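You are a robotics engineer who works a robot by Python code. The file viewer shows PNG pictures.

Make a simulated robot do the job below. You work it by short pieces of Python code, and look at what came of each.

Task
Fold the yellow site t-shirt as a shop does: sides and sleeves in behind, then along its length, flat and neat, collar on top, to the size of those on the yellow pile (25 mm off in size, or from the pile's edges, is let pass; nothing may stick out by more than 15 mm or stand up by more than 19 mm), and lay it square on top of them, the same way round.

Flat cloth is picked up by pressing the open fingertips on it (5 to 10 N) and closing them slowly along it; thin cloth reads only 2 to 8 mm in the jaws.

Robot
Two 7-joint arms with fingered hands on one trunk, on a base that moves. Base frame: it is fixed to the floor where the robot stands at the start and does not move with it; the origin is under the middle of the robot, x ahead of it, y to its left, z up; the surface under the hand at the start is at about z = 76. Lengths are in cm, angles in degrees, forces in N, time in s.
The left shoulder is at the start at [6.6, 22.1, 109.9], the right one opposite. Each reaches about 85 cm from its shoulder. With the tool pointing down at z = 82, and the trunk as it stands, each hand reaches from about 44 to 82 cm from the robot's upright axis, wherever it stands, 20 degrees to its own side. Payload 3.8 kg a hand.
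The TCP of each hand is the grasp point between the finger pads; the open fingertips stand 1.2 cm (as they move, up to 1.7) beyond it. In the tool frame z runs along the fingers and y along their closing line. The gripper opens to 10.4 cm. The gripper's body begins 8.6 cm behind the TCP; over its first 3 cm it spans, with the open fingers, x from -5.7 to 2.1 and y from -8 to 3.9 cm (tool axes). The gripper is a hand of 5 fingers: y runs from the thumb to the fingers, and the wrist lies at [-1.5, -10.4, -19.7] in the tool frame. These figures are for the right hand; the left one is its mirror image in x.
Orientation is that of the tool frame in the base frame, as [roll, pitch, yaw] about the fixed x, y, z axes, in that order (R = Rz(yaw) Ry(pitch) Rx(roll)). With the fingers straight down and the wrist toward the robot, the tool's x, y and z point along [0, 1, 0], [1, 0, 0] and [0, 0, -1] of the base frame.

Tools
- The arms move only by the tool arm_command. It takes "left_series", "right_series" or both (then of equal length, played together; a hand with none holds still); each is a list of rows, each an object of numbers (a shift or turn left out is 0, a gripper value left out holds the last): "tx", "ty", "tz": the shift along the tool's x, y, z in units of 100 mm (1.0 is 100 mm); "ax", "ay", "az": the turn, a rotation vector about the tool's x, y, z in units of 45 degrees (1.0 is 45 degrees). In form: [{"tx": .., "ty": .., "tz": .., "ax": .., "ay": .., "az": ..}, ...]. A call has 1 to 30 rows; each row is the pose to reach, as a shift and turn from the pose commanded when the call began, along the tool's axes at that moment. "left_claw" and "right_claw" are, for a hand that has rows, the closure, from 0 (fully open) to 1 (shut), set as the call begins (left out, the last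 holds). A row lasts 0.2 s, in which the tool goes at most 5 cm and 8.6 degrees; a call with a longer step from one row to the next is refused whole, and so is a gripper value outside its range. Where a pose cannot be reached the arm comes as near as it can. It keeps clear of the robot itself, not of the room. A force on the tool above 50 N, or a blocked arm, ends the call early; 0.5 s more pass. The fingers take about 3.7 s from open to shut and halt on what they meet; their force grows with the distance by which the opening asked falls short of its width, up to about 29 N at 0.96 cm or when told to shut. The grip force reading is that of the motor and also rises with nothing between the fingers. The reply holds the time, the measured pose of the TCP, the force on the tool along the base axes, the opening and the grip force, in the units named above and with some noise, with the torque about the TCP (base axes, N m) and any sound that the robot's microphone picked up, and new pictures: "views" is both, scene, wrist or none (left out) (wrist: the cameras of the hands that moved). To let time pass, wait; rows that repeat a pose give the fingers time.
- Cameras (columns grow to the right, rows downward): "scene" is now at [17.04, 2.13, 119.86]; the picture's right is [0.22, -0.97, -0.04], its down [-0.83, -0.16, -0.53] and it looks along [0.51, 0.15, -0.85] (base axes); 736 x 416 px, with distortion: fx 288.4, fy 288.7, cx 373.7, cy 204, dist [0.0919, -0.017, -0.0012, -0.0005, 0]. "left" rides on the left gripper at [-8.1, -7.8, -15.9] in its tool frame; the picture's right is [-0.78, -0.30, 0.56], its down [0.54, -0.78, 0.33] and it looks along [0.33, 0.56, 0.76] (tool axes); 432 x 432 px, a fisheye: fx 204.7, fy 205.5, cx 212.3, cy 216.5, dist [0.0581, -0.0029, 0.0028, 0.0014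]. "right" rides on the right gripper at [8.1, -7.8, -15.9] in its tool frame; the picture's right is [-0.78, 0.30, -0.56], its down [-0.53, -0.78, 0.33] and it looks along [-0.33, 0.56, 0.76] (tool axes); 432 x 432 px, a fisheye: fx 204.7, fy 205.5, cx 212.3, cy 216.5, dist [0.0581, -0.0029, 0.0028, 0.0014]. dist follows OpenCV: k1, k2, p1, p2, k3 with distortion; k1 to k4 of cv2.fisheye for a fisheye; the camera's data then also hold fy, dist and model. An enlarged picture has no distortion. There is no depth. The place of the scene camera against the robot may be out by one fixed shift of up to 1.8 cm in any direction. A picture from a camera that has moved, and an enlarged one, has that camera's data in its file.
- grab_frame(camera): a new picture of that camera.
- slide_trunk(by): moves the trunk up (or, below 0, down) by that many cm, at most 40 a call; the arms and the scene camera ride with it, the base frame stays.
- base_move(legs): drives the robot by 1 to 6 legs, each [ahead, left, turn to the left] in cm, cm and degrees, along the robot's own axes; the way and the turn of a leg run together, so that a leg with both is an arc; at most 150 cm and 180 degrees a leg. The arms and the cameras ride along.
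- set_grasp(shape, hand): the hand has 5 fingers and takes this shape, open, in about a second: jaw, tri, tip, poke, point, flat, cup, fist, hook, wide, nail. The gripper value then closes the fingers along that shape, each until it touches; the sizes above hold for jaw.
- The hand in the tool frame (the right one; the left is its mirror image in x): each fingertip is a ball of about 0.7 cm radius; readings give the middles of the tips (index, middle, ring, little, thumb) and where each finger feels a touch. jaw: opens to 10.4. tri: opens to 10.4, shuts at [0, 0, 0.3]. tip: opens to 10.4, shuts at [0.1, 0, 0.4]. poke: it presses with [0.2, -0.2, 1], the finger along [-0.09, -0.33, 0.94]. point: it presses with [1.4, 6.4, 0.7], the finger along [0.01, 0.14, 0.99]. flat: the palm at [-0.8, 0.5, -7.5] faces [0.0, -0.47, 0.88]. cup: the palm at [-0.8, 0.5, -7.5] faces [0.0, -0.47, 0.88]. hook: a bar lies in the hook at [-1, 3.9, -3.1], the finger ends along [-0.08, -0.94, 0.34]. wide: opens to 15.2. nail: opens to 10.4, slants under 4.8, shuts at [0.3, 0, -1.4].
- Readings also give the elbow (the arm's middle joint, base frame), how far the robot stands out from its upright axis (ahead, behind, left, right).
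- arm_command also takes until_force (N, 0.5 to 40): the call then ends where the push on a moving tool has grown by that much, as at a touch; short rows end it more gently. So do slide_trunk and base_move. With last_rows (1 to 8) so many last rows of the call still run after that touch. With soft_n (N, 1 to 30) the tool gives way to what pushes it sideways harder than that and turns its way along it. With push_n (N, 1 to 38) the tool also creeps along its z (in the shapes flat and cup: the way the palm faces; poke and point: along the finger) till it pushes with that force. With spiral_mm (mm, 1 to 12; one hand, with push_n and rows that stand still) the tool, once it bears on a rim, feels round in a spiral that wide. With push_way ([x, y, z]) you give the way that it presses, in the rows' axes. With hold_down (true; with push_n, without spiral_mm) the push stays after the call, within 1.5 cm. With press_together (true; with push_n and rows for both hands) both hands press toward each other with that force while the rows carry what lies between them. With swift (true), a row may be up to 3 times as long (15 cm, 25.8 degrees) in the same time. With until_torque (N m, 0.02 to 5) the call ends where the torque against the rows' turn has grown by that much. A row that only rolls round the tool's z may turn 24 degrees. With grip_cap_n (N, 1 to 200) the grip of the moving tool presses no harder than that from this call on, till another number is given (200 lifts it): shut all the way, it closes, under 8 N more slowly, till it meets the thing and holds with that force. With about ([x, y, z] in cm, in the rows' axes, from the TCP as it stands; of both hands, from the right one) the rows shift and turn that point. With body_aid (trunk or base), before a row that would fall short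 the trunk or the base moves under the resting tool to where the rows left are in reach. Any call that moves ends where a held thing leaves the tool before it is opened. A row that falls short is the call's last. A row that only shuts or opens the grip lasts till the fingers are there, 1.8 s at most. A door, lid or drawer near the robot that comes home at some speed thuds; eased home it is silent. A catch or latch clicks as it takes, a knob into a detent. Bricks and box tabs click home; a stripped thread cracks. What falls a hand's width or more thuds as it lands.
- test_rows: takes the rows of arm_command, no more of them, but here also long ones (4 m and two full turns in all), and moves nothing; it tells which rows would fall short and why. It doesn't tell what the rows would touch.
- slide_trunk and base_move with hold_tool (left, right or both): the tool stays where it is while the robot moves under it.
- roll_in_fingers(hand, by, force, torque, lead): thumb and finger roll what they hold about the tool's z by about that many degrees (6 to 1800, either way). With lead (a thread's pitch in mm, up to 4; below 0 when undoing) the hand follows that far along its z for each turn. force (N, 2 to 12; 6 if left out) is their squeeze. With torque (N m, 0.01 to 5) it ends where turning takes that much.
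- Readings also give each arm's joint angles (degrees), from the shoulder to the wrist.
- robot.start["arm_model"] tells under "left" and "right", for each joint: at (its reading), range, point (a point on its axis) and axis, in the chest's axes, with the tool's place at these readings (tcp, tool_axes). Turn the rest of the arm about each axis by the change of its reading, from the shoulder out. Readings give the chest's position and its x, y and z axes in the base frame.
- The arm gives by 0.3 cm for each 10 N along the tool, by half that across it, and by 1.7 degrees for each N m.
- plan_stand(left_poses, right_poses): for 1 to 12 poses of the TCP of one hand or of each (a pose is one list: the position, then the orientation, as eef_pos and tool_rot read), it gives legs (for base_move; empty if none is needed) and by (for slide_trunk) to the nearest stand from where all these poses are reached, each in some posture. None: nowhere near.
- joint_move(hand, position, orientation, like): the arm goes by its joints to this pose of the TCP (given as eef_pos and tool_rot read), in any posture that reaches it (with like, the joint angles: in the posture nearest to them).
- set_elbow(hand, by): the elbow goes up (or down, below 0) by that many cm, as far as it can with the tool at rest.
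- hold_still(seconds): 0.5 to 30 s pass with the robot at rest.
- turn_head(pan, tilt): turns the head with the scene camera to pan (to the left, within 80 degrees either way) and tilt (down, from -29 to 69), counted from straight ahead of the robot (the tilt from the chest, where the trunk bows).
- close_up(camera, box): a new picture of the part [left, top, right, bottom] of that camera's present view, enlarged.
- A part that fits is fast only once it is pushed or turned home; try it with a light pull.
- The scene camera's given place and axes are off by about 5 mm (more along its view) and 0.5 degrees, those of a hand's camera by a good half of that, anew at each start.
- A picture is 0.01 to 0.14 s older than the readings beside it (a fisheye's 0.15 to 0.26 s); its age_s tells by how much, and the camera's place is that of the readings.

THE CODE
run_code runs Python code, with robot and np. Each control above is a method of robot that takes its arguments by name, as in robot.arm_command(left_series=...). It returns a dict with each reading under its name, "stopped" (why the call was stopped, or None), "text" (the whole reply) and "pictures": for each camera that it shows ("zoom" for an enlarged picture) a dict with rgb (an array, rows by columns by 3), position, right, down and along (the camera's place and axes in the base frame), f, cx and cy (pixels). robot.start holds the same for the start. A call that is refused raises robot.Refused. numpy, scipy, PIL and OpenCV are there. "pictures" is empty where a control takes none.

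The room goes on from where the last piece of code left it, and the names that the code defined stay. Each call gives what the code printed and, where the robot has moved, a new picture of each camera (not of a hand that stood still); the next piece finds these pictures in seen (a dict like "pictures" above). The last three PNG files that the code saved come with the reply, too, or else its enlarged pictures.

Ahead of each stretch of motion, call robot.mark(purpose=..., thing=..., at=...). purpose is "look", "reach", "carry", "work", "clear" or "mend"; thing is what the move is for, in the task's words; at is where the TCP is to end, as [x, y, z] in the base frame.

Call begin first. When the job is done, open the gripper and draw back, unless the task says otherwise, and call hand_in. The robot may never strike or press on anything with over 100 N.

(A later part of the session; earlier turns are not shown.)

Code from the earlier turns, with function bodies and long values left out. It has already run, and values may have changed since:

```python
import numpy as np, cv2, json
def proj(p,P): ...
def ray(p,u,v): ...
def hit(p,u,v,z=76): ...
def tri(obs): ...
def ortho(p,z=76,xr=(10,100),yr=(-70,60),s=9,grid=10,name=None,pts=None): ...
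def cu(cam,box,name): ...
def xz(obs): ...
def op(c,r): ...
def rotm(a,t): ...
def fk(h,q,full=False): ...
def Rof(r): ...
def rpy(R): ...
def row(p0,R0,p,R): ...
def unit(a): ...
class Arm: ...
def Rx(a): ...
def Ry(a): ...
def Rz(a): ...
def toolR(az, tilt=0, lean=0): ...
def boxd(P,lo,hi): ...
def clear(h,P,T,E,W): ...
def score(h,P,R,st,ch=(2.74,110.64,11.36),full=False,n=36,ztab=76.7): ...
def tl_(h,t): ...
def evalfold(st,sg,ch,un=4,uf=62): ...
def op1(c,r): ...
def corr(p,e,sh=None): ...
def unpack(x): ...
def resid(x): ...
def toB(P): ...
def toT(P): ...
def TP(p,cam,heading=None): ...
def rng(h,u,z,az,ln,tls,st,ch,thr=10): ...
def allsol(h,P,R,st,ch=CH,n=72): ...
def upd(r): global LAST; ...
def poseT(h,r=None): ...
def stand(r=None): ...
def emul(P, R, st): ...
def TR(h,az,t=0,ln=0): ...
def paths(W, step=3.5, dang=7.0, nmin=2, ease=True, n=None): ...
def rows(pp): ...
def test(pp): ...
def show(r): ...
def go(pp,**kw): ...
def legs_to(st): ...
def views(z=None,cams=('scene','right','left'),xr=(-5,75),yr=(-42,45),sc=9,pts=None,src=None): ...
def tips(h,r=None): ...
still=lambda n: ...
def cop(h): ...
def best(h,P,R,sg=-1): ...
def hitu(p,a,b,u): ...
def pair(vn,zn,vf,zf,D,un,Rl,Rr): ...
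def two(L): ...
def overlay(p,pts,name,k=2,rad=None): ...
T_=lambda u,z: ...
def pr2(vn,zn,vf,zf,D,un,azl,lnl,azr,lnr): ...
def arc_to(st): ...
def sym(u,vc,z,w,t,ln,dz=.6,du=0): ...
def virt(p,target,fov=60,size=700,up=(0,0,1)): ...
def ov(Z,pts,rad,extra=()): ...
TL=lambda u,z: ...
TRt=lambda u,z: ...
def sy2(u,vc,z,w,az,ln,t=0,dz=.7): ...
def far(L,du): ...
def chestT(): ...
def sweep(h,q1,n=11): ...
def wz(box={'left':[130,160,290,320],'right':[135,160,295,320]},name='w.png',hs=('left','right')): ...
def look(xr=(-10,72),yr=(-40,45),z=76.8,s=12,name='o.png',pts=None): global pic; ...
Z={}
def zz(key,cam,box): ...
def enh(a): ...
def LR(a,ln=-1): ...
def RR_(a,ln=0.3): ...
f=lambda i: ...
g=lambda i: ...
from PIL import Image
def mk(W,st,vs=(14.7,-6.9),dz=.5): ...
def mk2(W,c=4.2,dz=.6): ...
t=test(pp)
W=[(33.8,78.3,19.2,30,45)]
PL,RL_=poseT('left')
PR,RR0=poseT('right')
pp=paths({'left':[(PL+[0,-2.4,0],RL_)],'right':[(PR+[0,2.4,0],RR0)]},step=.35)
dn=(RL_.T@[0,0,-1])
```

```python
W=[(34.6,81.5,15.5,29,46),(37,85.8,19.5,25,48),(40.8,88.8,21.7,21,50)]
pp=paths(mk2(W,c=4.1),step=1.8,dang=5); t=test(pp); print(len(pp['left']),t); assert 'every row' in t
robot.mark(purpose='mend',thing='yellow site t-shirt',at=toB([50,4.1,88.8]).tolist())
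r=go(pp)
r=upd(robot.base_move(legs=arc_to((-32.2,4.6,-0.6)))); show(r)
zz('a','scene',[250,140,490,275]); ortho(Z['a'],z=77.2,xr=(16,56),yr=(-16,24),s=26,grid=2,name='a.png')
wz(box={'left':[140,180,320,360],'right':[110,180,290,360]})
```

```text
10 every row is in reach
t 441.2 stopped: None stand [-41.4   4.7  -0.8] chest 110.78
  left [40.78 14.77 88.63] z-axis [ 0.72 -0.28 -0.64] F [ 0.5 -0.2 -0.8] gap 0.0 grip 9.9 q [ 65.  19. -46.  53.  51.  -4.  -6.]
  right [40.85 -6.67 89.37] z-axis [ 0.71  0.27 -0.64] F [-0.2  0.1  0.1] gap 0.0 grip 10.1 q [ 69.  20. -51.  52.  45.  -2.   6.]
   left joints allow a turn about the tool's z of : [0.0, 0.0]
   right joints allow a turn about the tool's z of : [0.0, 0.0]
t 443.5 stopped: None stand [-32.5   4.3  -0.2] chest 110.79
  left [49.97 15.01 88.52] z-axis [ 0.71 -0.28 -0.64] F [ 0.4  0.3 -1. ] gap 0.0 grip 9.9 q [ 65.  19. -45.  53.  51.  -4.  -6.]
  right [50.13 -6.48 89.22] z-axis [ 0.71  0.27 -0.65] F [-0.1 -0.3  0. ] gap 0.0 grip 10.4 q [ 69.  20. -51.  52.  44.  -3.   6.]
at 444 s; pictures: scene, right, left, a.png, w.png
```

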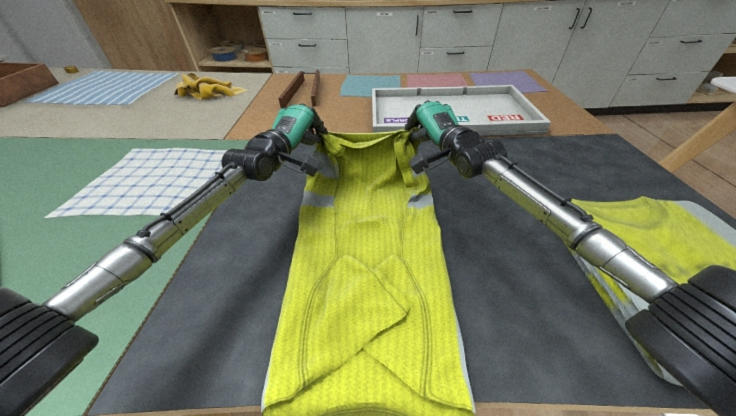

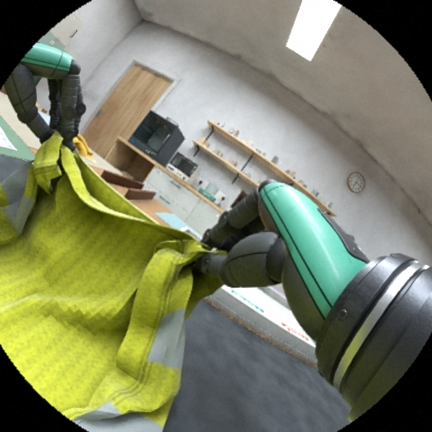

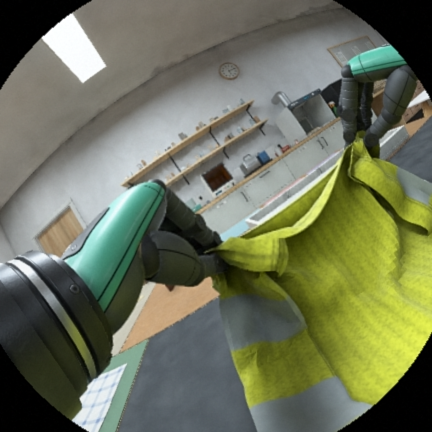

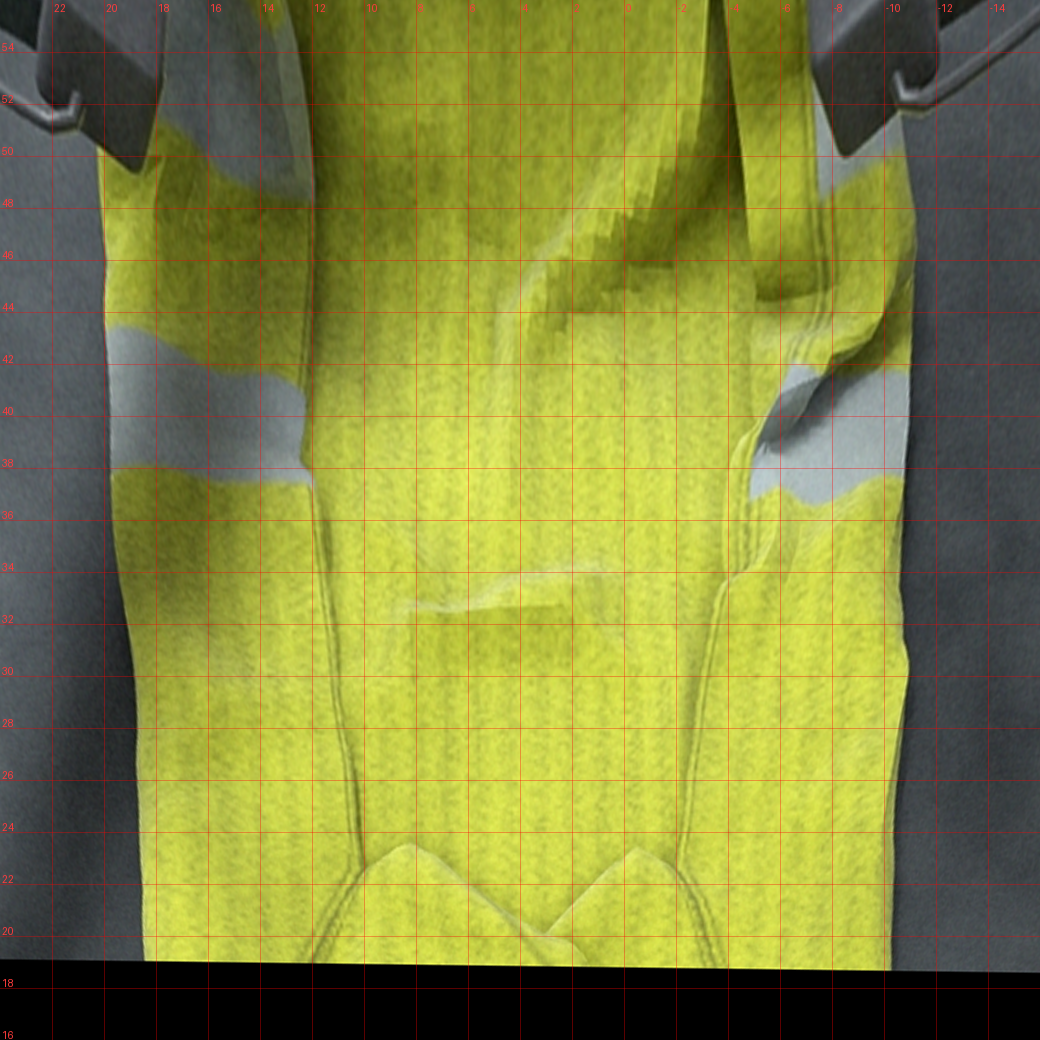

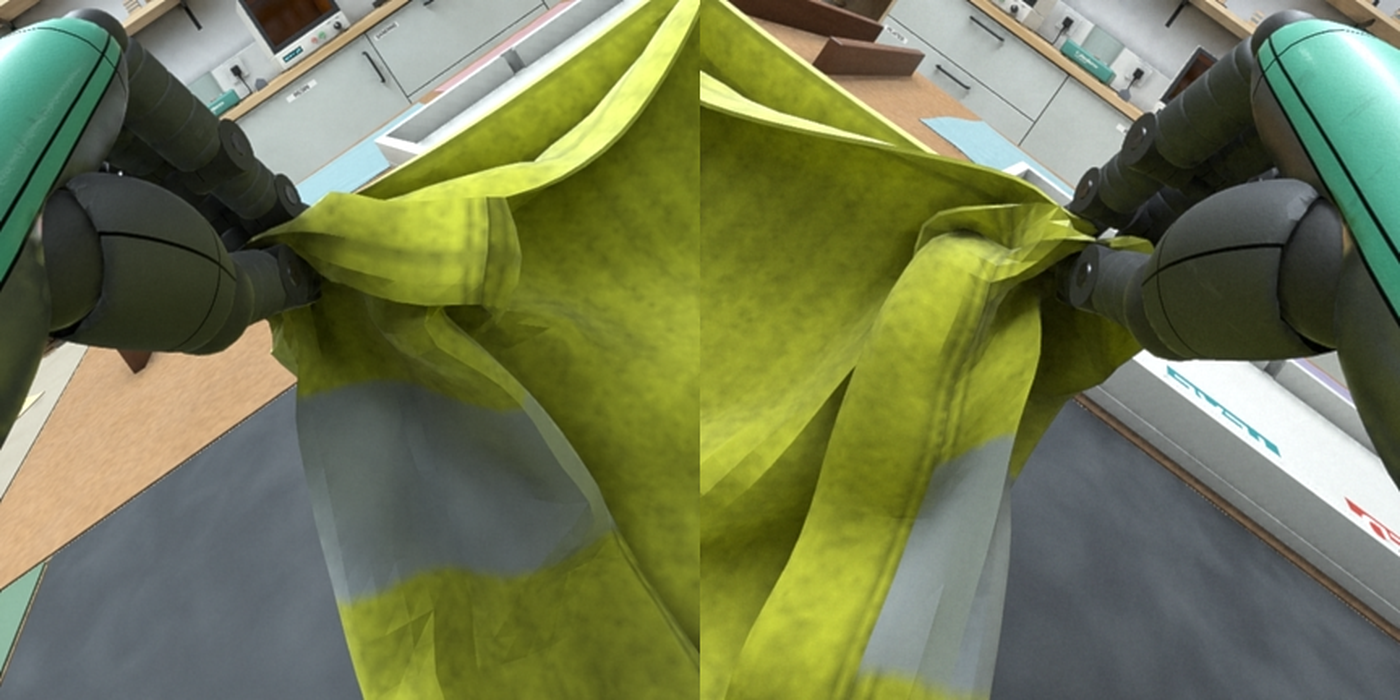

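```python
st=(-21.5,4.2,0.)
for u,z,az,ln in [(50,88.5,21,50),(53.5,85,18,32),(56.5,81,14,15),(57.6,78.4,12,6),(58,78.4,12,7),(57.6,84,12,6)]:
    print(u,z,az,ln,'L %.0f R %.0f'%(score('left',[u,15,z],LR(-az,ln),st),score('right',[u,-6.6,z+.6],RR_(az,ln),st)))
robot.mark(purpose='mend',thing='yellow site t-shirt',at=toB([57.6,4.1,78.5]).tolist())
r=upd(robot.base_move(legs=arc_to(st),hold_tool='both')); show(r)
W=[(53.5,85,21.7,18,32),(56.5,81,21.7,14,15),(57.6,78.3,21.7,12,6)]
pp=paths(mk2(W,c=4.1,dz=.5),step=1.6,dang=6); t=test(pp); print(len(pp['left']),t)
```

```text
50 88.5 21 50 L 54 R 53
53.5 85 18 32 L 59 R 59
56.5 81 14 15 L 34 R 35
57.6 78.4 12 6 L -50 R -50
58 78.4 12 7 L -50 R -50
57.6 84 12 6 L 14 R 14
t 446.6 stopped: None stand [-21.8   4.2   0.2] chest 110.78
  left [49.6  15.37 88.63] z-axis [ 0.72 -0.28 -0.64] F [ 0.8 -0.2 -0.8] gap 0.0 grip 10.0 q [ 36.  17. -20.  91.  26. -21.  -1.]
  right [49.78 -6.18 89.4 ] z-axis [ 0.71  0.28 -0.65] F [-0.4 -0.4  0.3] gap 0.0 grip 10.0 q [ 39.  22. -25.  91.  23. -21.   8.]
11 every row is in reach
at 447 s; pictures: scene, right, left
```

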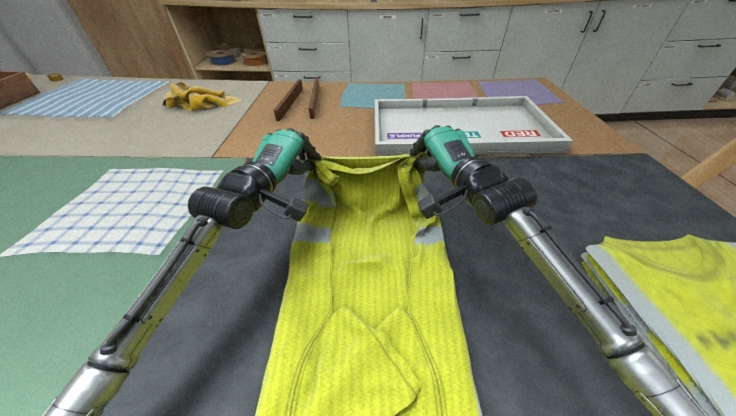

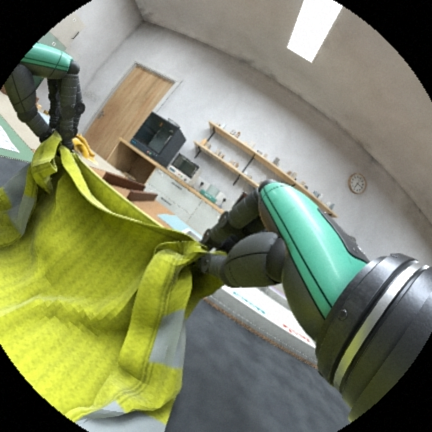

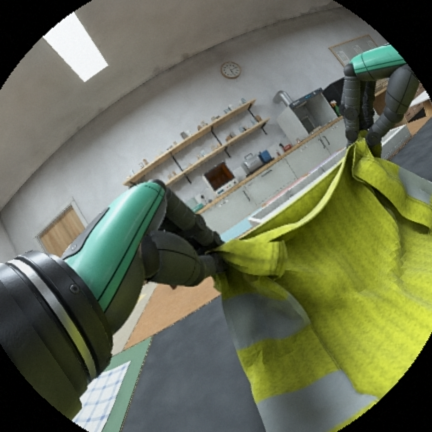

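```python
W=[(53.5,85.3,21.7,18,32),(56.5,81.7,21.7,14,15),(57.8,79.2,21.7,12,6)]
pp=paths(mk2(W,c=4.1,dz=.5),step=1.6,dang=6); t=test(pp); print(len(pp['left']),t); assert 'every row' in t
r=go(pp)
zz('a','scene',[250,110,490,245]); ortho(Z['a'],z=77.2,xr=(28,68),yr=(-16,24),s=26,grid=2,name='a.png')
wz(box={'left':[140,180,320,360],'right':[110,180,290,360]})
```

```text
10 every row is in reach
t 450.8 stopped: None stand [-21.8   4.2   0.2] chest 110.77
  left [57.63 14.91 79.34] z-axis [ 0.11 -0.02 -0.99] F [ 0.4 -0.1 -0.5] gap 0.0 grip 9.6 q [ 84.  -4. -30.  12.  31. -40.  -4.]
  right [57.71 -6.82 79.64] z-axis [ 0.1   0.03 -0.99] F [-0.2 -0.2  0.4] gap 0.0 grip 9.8 q [ 90.  -1. -86.   9.  85. -36.  -2.]
   left joints allow a turn about the tool's z of : [0.0, -20.0]
   right joints allow a turn about the tool's z of : [20.0, 0.0]
at 452 s; pictures: scene, right, left, a.png, w.png
```

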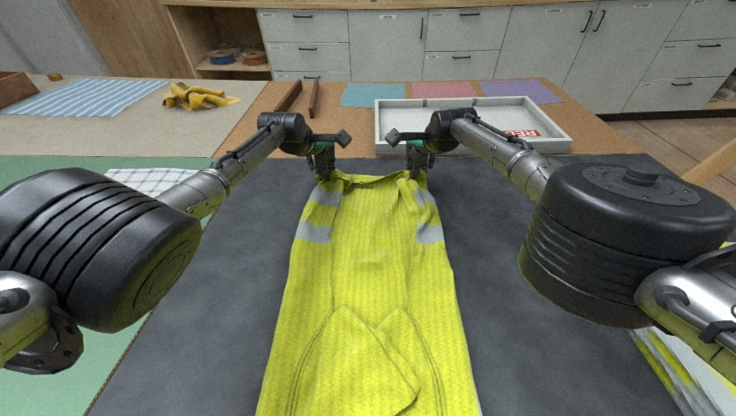

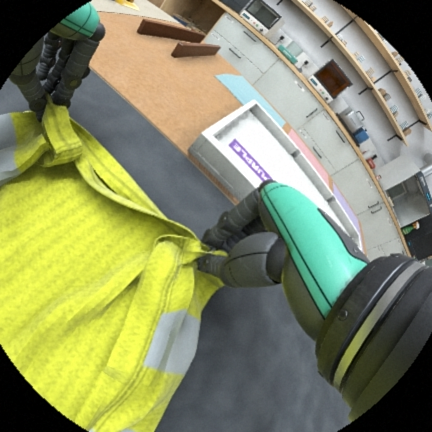

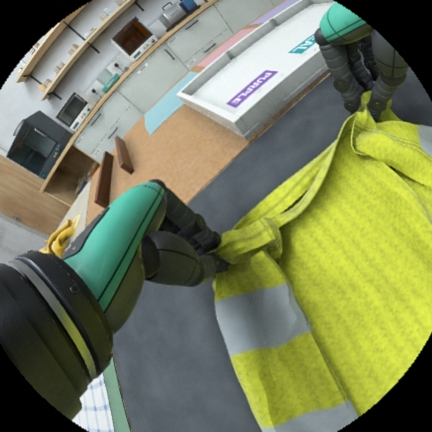

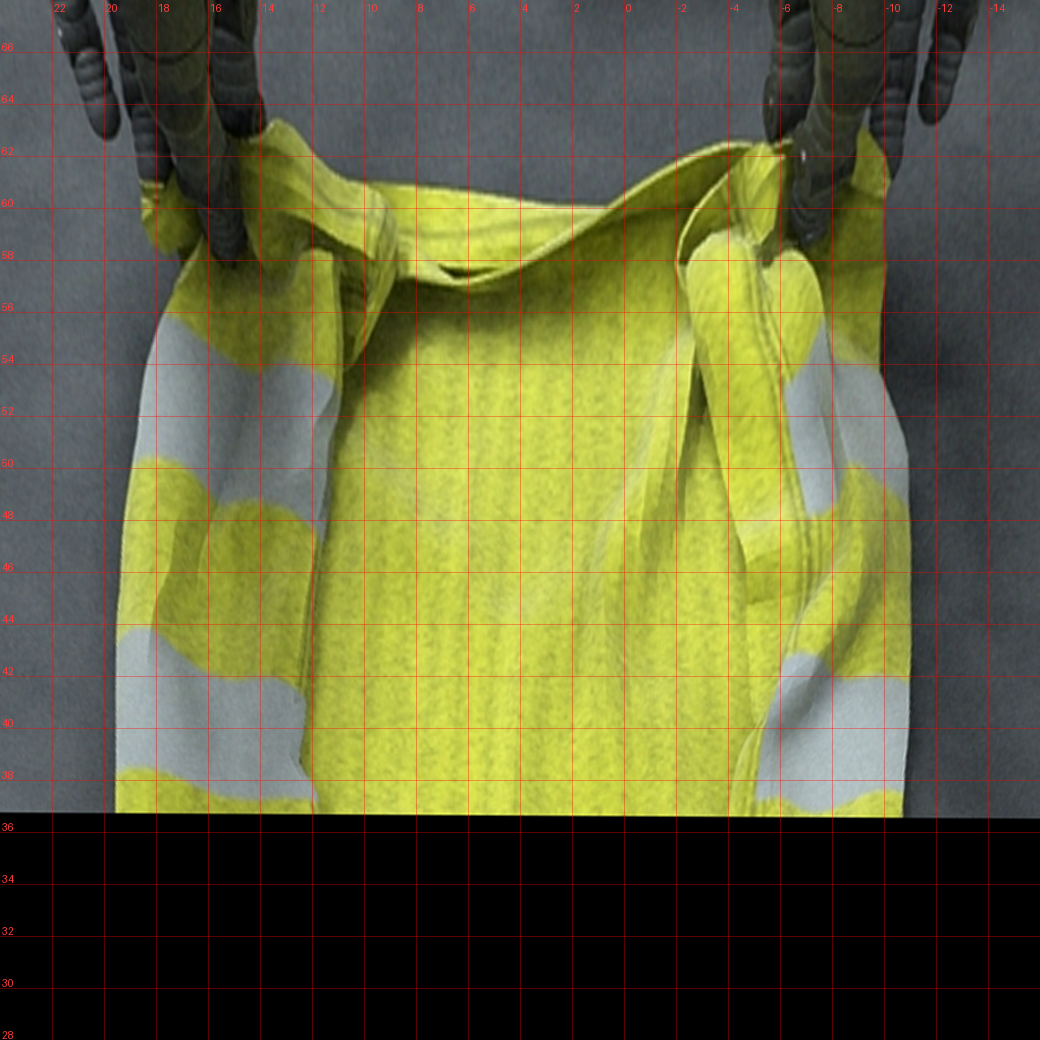

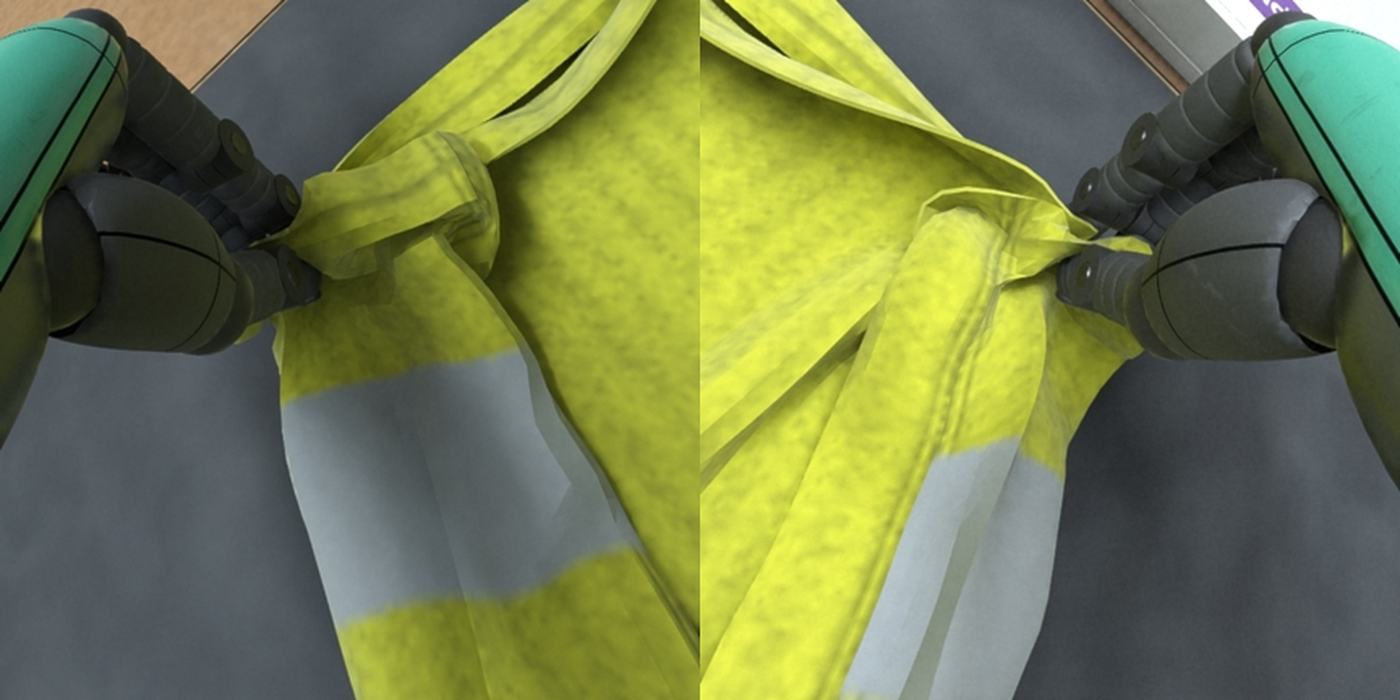

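```python
robot.mark(purpose='mend',thing='yellow site t-shirt',at=toB([55,4.1,87]).tolist())
PL,RL_=poseT('left'); PR,RR0=poseT('right')
hold={h:[poseT(h)]*6 for h in('left','right')}
up=paths(mk2([(58,83,21.7,12,8),(56.5,87,22,14,12)],c=4.1,dz=.5),step=1.8,dang=6)
pp={h:hold[h]+up[h] for h in hold}; t=test(pp); print(t); assert 'every row' in t
r=go(pp,left_claw=.55,right_claw=.55)
zz('a','scene',[230,140,510,298]); ortho(Z['a'],z=77.2,xr=(24,68),yr=(-16,24),s=24,grid=2,name='a.png')
wz(box={'left':[100,180,340,420],'right':[90,180,330,420]})
```

```text
every row is in reach
t 455.5 stopped: None stand [-21.8   4.2   0.2] chest 110.81
  left [56.48 15.14 87.01] z-axis [ 0.2  -0.05 -0.98] F [ 0.1 -0.2 -0.4] gap 4.57 grip 0.0 q [ 73.   8. -31.  50.  27. -56.   6.]
  right [56.6  -6.75 87.49] z-axis [ 0.2   0.05 -0.98] F [ 0.5 -0.4  0.5] gap 4.54 grip 0.0 q [ 98.  21. -95.  50.  72. -38.  27.]
   left joints allow a turn about the tool's z of : [30.0, -60.0]
   right joints allow a turn about the tool's z of : [60.0, -10.0]
at 455 s; pictures: scene, right, left, a.png, w.png
```

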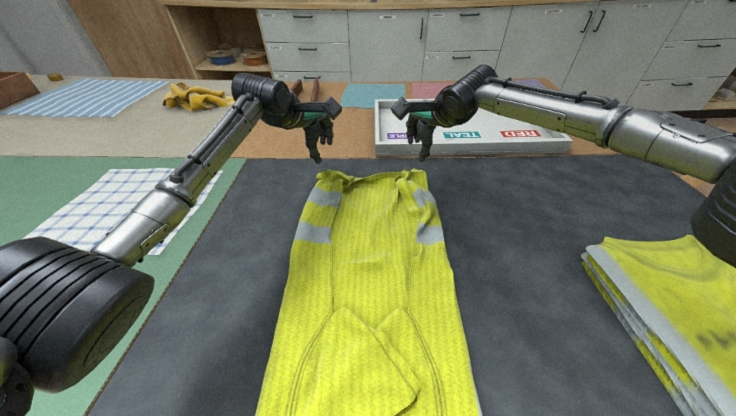

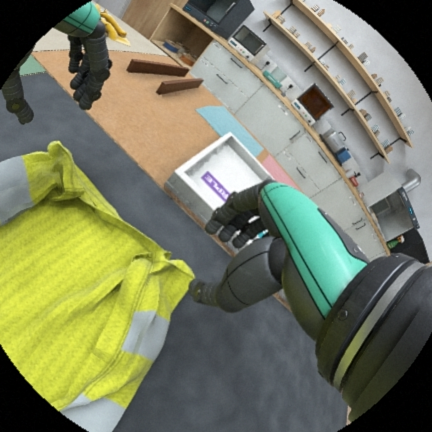

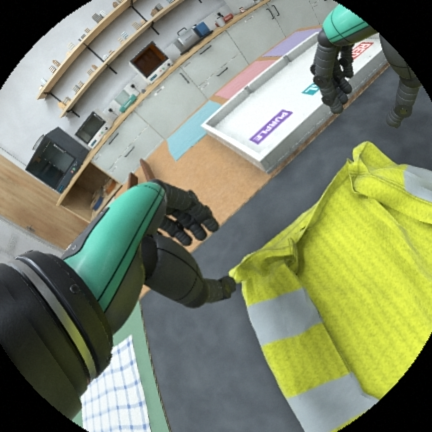

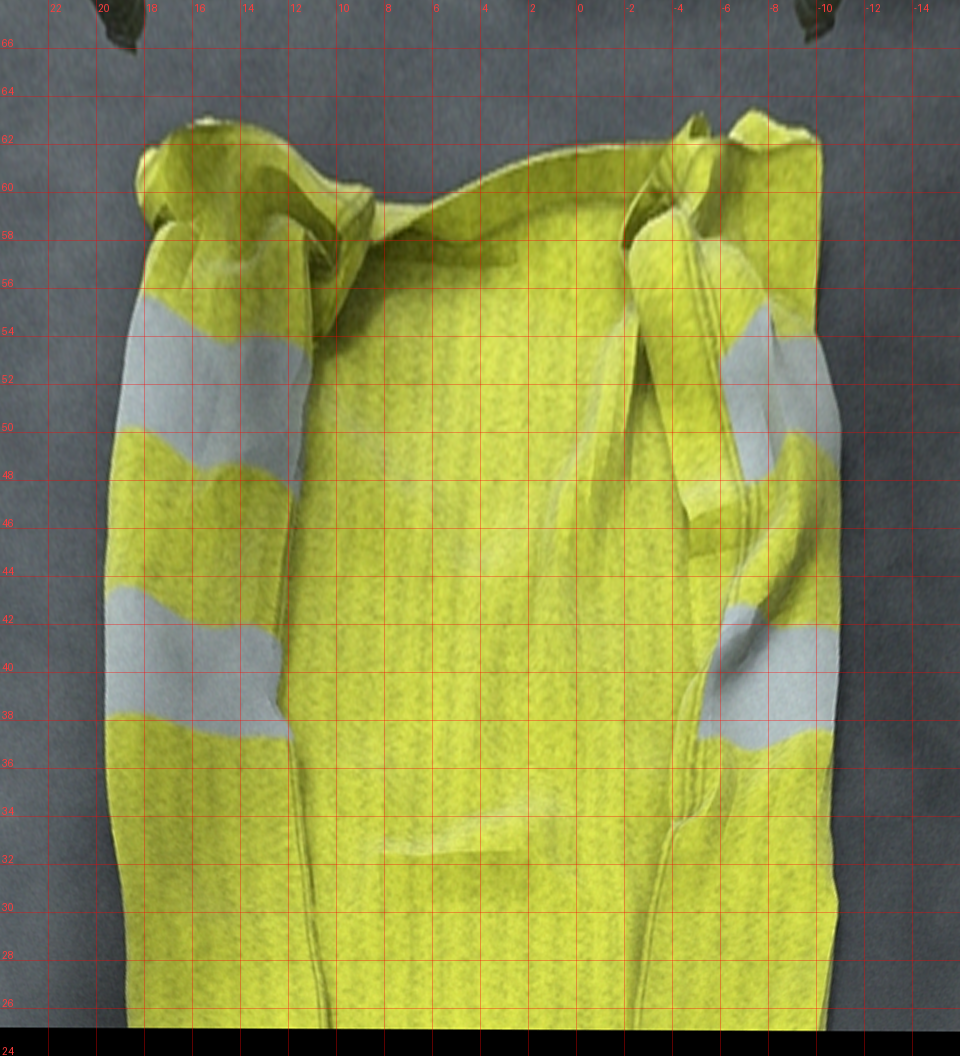

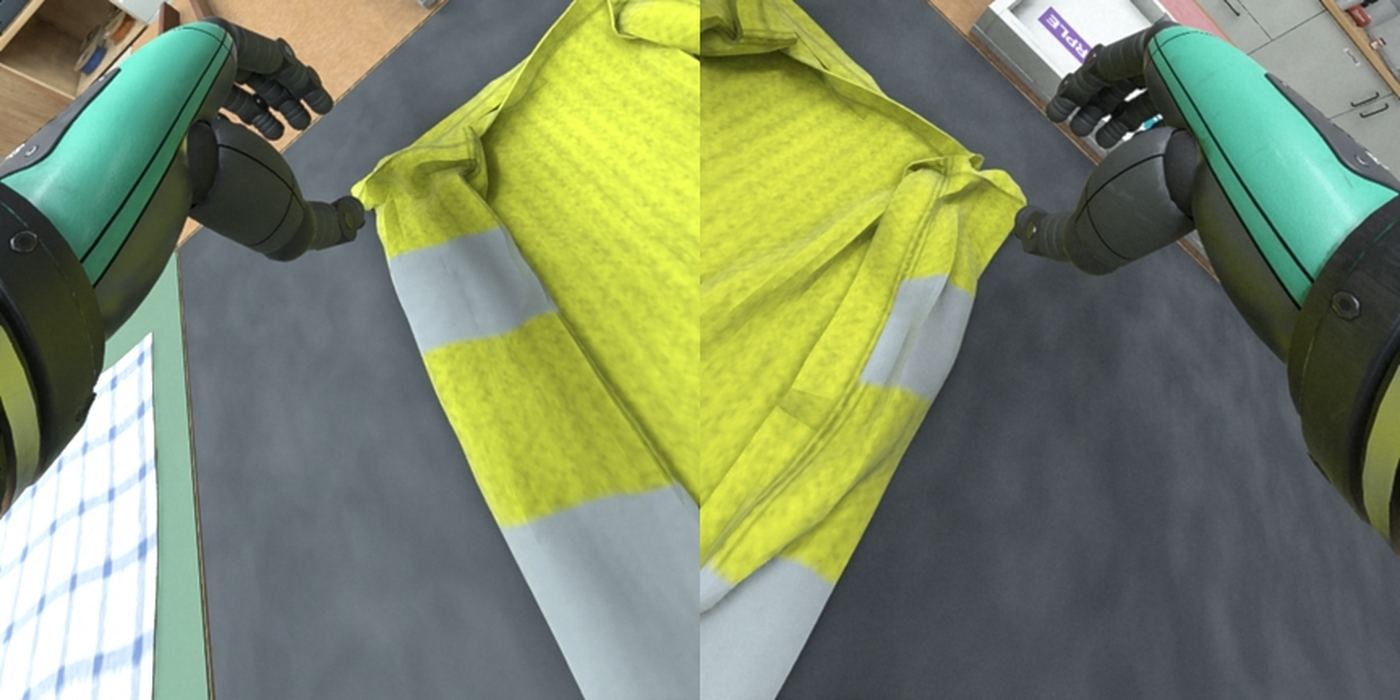

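```python
a=zz('hl','scene',[300,155,380,200]); b=zz('hr','scene',[365,155,445,200])
Image.fromarray(np.vstack([a,b])).resize((1104,1248),Image.LANCZOS).save('a.png')
ims=[zz('wl','left',[215,215,325,325]),zz('wr','right',[105,220,215,330])]
Image.fromarray(np.hstack(ims)).resize((1500,750),Image.LANCZOS).save('w.png')
ims=[zz('wrl','right',[15,125,115,225]),zz('wlr','left',[325,125,425,225])]
Image.fromarray(np.hstack(ims)).resize((1500,750),Image.LANCZOS).save('w2.png')
```

```text
at 455 s; pictures: a.png, w.png, w2.png
```

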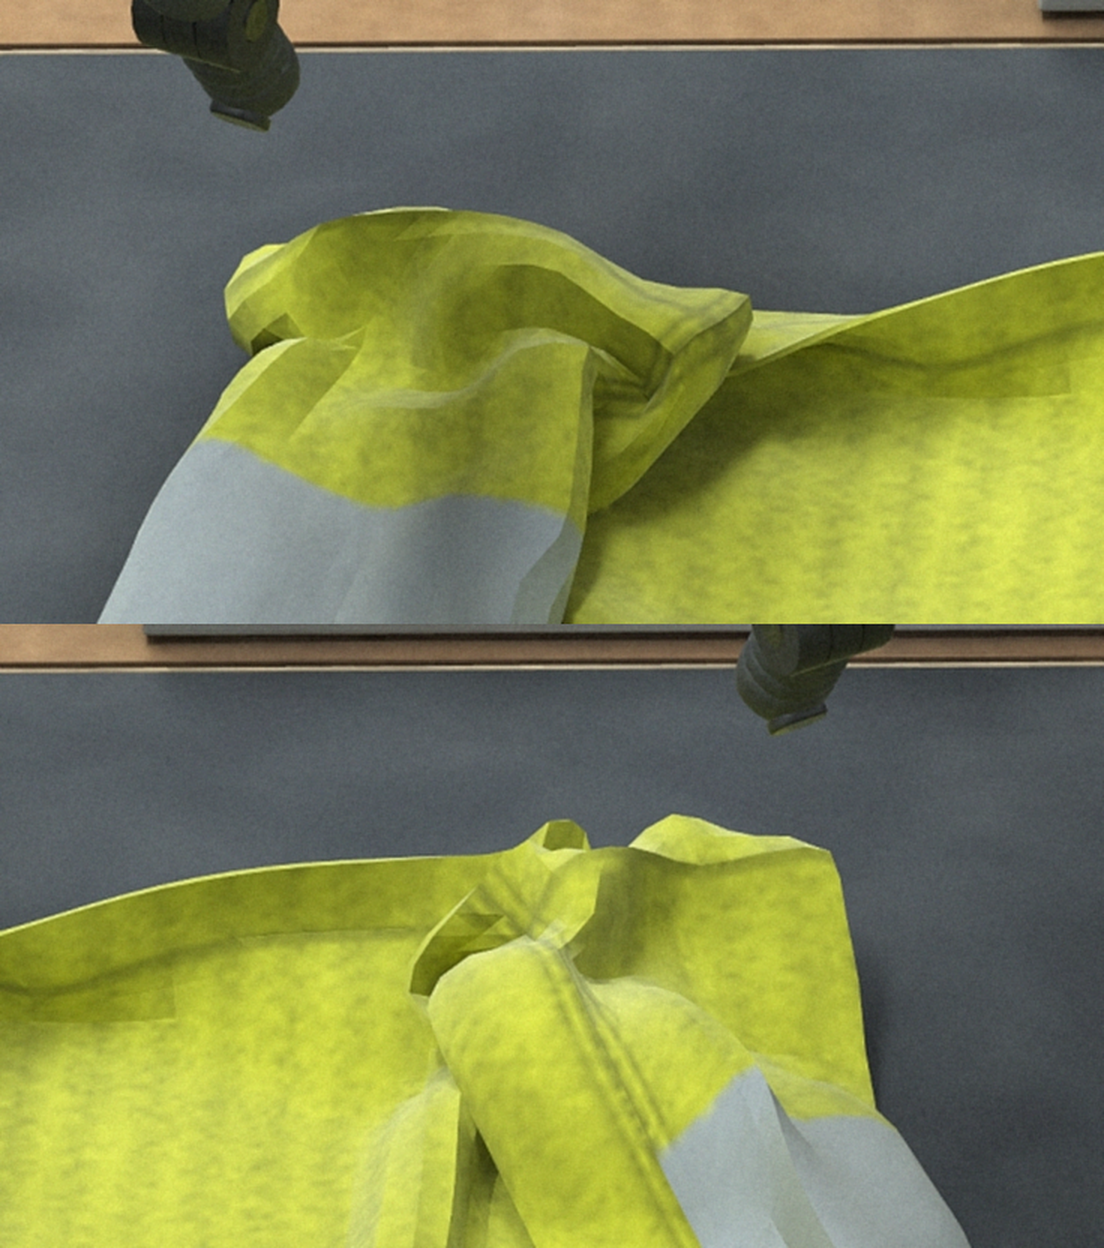

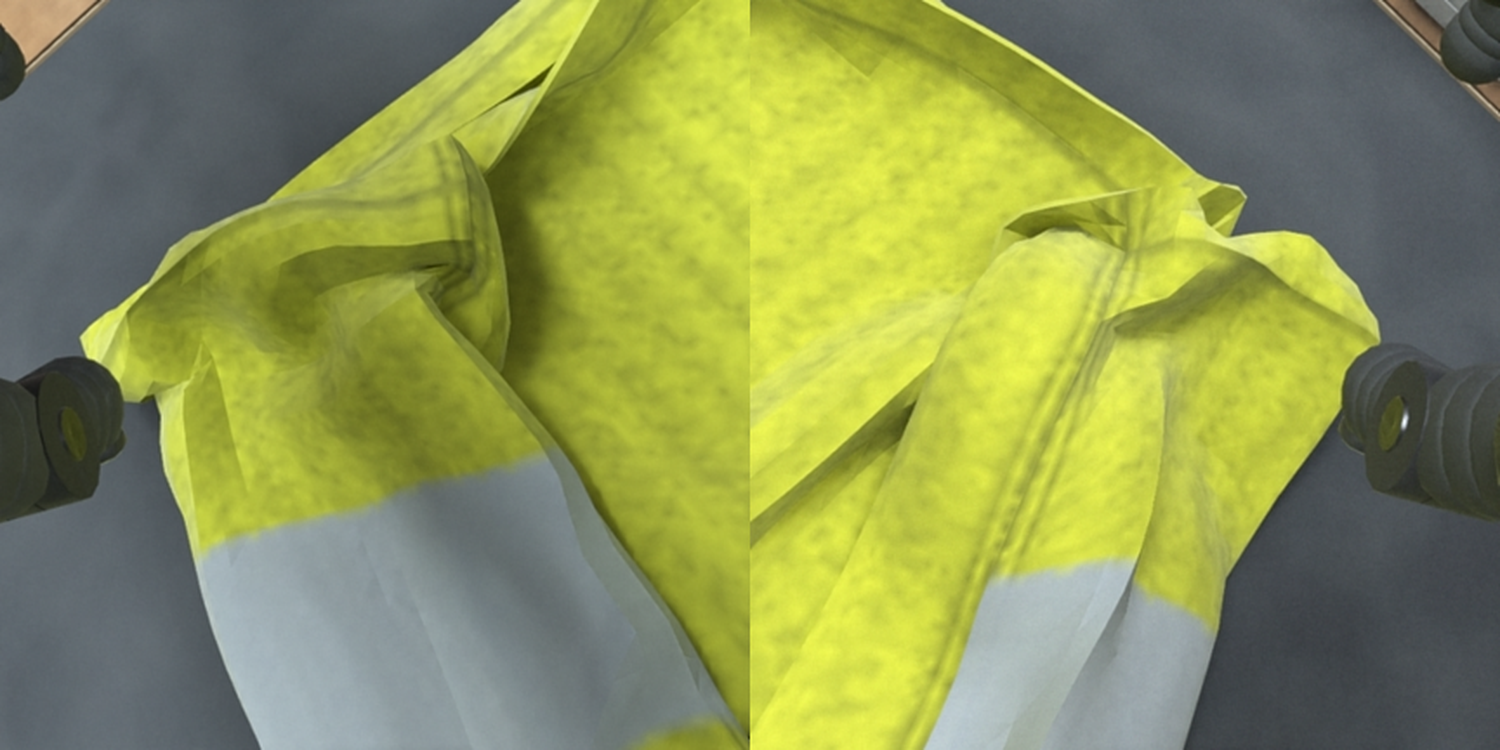

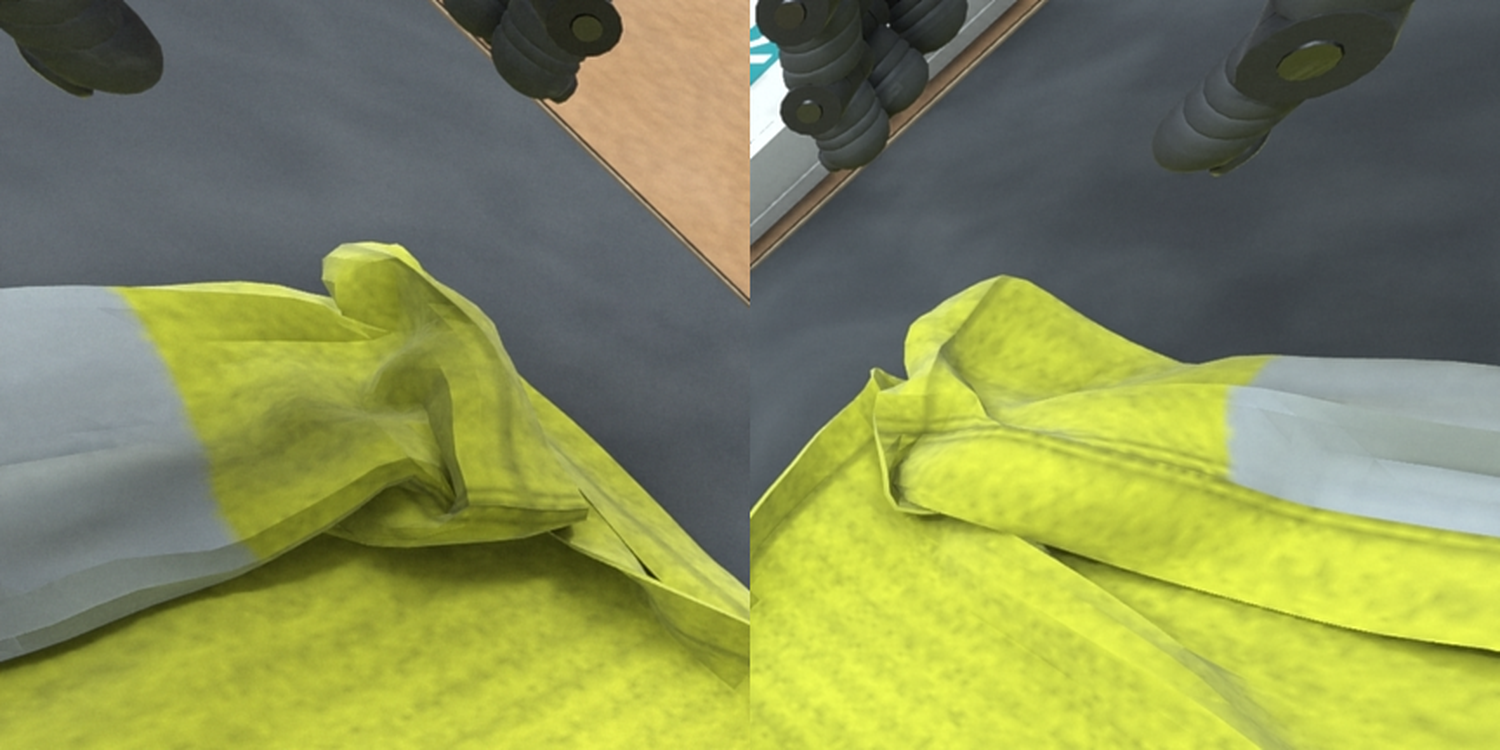

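```python
st=(-42,4.2,0.)
def sc2(W,c=4.2):
    # rows: u,zL,zR,spread,az,lean
    return {'left':[(np.array([u,c+s_/2,zl]),LR(-az,ln)) for u,zl,zr,s_,az,ln in W],'right':[(np.array([u,c-s_/2,zr]),RR_(az,ln)) for u,zl,zr,s_,az,ln in W]}
def em(W,st): return {h:[emul(P,R,st) for P,R in w] for h,w in W.items()}
Wa=[(20,88,88.5,21,22,40),(4,86.5,87.5,20,31,64),(-5.2,81,82.3,19,34,78),(-5.6,76,77.4,18.4,33,82),(-3.6,74.3,75.8,18.2,32,82)]
pp=paths(em(sc2(Wa),st),step=3.2,dang=7); print(len(pp['left']),test(pp))
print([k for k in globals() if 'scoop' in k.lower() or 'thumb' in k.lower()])
```

```text
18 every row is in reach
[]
at 455 s; pictures: scene
```

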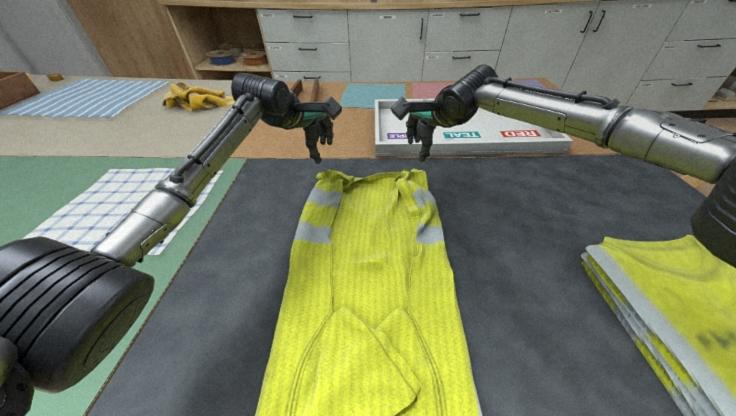

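```python
robot.mark(purpose='mend',thing='yellow site t-shirt',at=toB([-3.6,4.2,75]).tolist())
r=upd(robot.base_move(legs=arc_to(st))); print(stand())
pp=paths(sc2(Wa),step=3.2,dang=7); t=test(pp); print(t); assert 'every row' in t
r=go(pp,left_claw=.38,right_claw=.38)
print(tips('left').round(1),tips('right').round(1))
wz(box={'left':[130,150,330,350],'right':[100,150,300,350]})
look(xr=(-14,20),yr=(-18,26),z=76.8,s=22)
```

```text
(np.float64(-41.52558371162217), np.float64(4.315888947720961), 0.09999999999999964)
every row is in reach
t 461.8 stopped: None stand [-41.5   4.3   0.1] chest 110.81
  left [-3.61 13.35 74.35] z-axis [ 0.84 -0.53 -0.14] F [ 0.7  0.2 -0.3] gap 6.49 grip 0.1 q [-18.  23. -21.  97.   2.  58.   7.]
  right [-3.61 -4.92 75.88] z-axis [ 0.84  0.53 -0.13] F [-0.2 -0.7  0. ] gap 6.49 grip 0.0 q [  31.   53.  -91.  101. -119.  -80.  149.]
   left joints allow a turn about the tool's z of : [120.0, -10.0]
   right joints allow a turn about the tool's z of : [10.0, -160.0]
[[-3.2 12.4 78.2]
 [-2.2 13.7 78.2]
 [-1.7 15.4 78.3]
 [-1.8 17.4 78.7]
 [-3.8 13.5 70.4]] [[-3.1 -3.9 79.8]
 [-2.2 -5.3 79.7]
 [-1.7 -7.  79.9]
 [-1.8 -8.9 80.1]
 [-3.8 -5.  71.9]]
at 462 s; pictures: scene, right, left, w.png, o.png
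```

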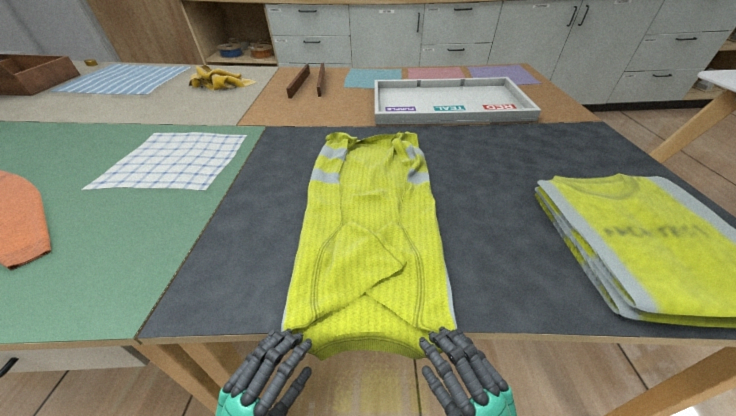

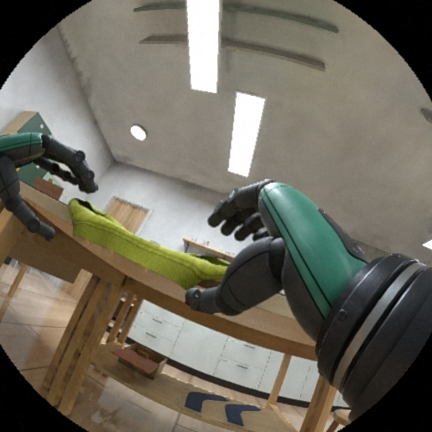

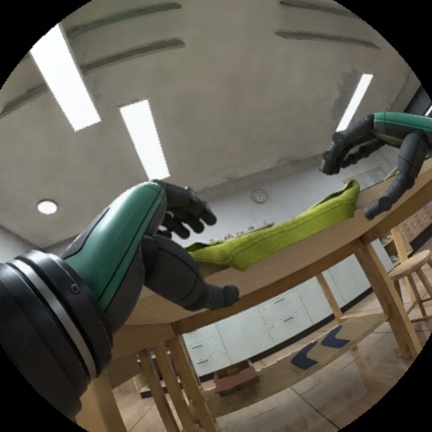

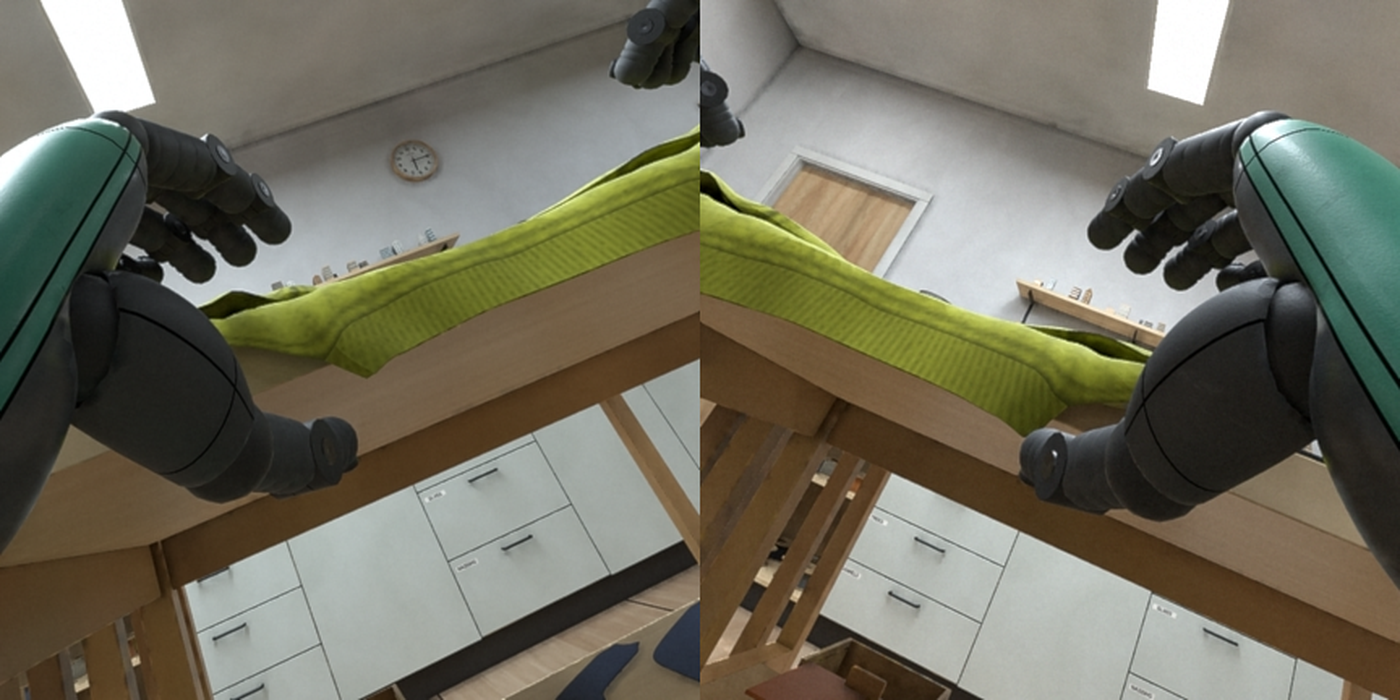

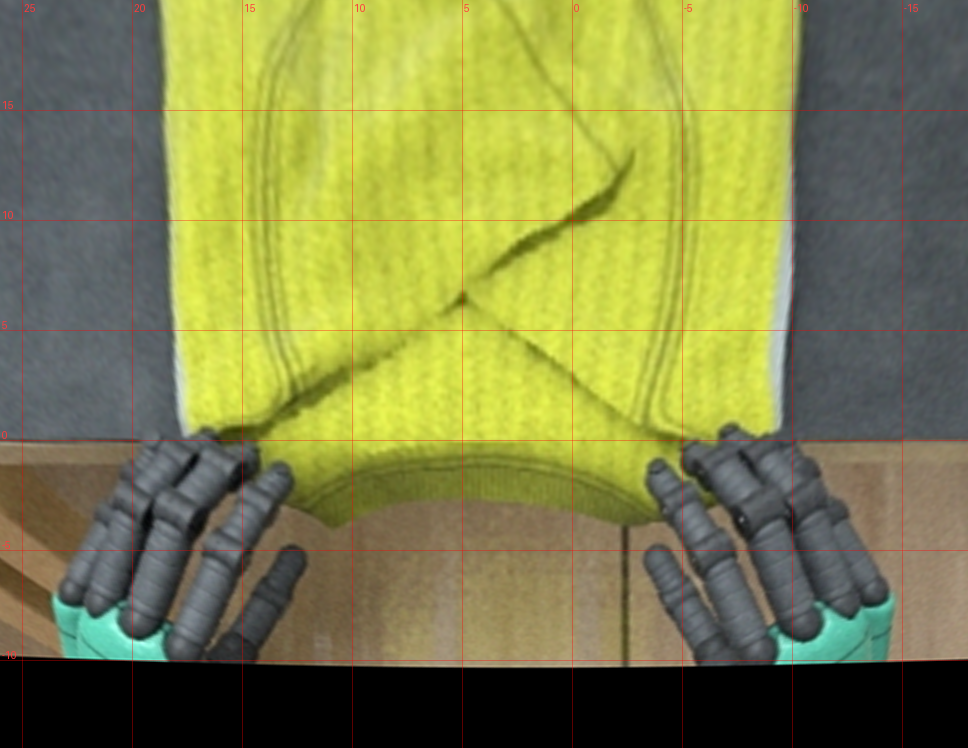

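```python
pp=paths(sc2([(-1.4,74.5,76.0,17.8,32,82)]),step=.9); assert 'every row' in test(pp)
r=go(pp,until_force=8)
def scoop_rows(s_,u0=-1.45,u1=-.9,z0=(74.5,76.0),z1=(77.0,78.1),n=14,az=32,ln=82,c=4.2):
    W=[]
    for i in range(1,n+1):
        a=min(1,i/7); b=np.clip((i-8)/3,0,1)
        W.append((u0+(u1-u0)*b,z0[0]+(z1[0]-z0[0])*a,z0[1]+(z1[1]-z0[1])*a,s_,az,ln))
    return sc2(W,c)
pp=scoop_rows(17.8); assert 'every row' in test(pp)
r=go(pp,left_claw=1,right_claw=1,grip_cap_n=10)
wz(box={'left':[150,180,300,330],'right':[130,180,280,330]})
look(xr=(-14,20),yr=(-18,26),z=77.3,s=22)
```

```text
t 463.3 stopped: None stand [-41.5   4.3   0.1] chest 110.78
  left [-1.53 13.1  74.43] z-axis [ 0.84 -0.53 -0.14] F [ 0.9  0.4 -0.4] gap 6.49 grip 0.0 q [-14.  22. -21.  95.   2.  56.   8.]
  right [-1.36 -4.72 75.96] z-axis [ 0.84  0.52 -0.15] F [-0.2 -0.4  0. ] gap 6.49 grip 0.0 q [  33.   52.  -90.  100. -117.  -77.  149.]
   left joints allow a turn about the tool's z of : [120.0, -20.0]
   right joints allow a turn about the tool's z of : [30.0, -160.0]
t 467.2 stopped: None stand [-41.5   4.3   0.1] chest 110.8
  left [-1.3  13.17 76.92] z-axis [ 0.84 -0.53 -0.15] F [-9.4  2.9 -0.5] gap 0.0 grip 9.8 q [-16.  24. -20. 102.   3.  52.   9.]
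  right [-1.02 -4.73 78.1 ] z-axis [ 0.84  0.52 -0.14] F [-0.5 -0.7  0.2] gap 0.0 grip 9.9 q [  34.   55.  -89.  104. -116.  -75.  149.]
   left_mean force : [-8.4, 4.17, -0.45]
   left_touch : [None, None, None, None, [0.52, -1.48, 1.31]]
   right_mean force : [-0.39, -0.33, 0.24]
   left joints allow a turn about the tool's z of : [120.0, -30.0]
   right joints allow a turn about the tool's z of : [50.0, -160.0]
at 467 s; pictures: scene, right, left, w.png, o.png
```

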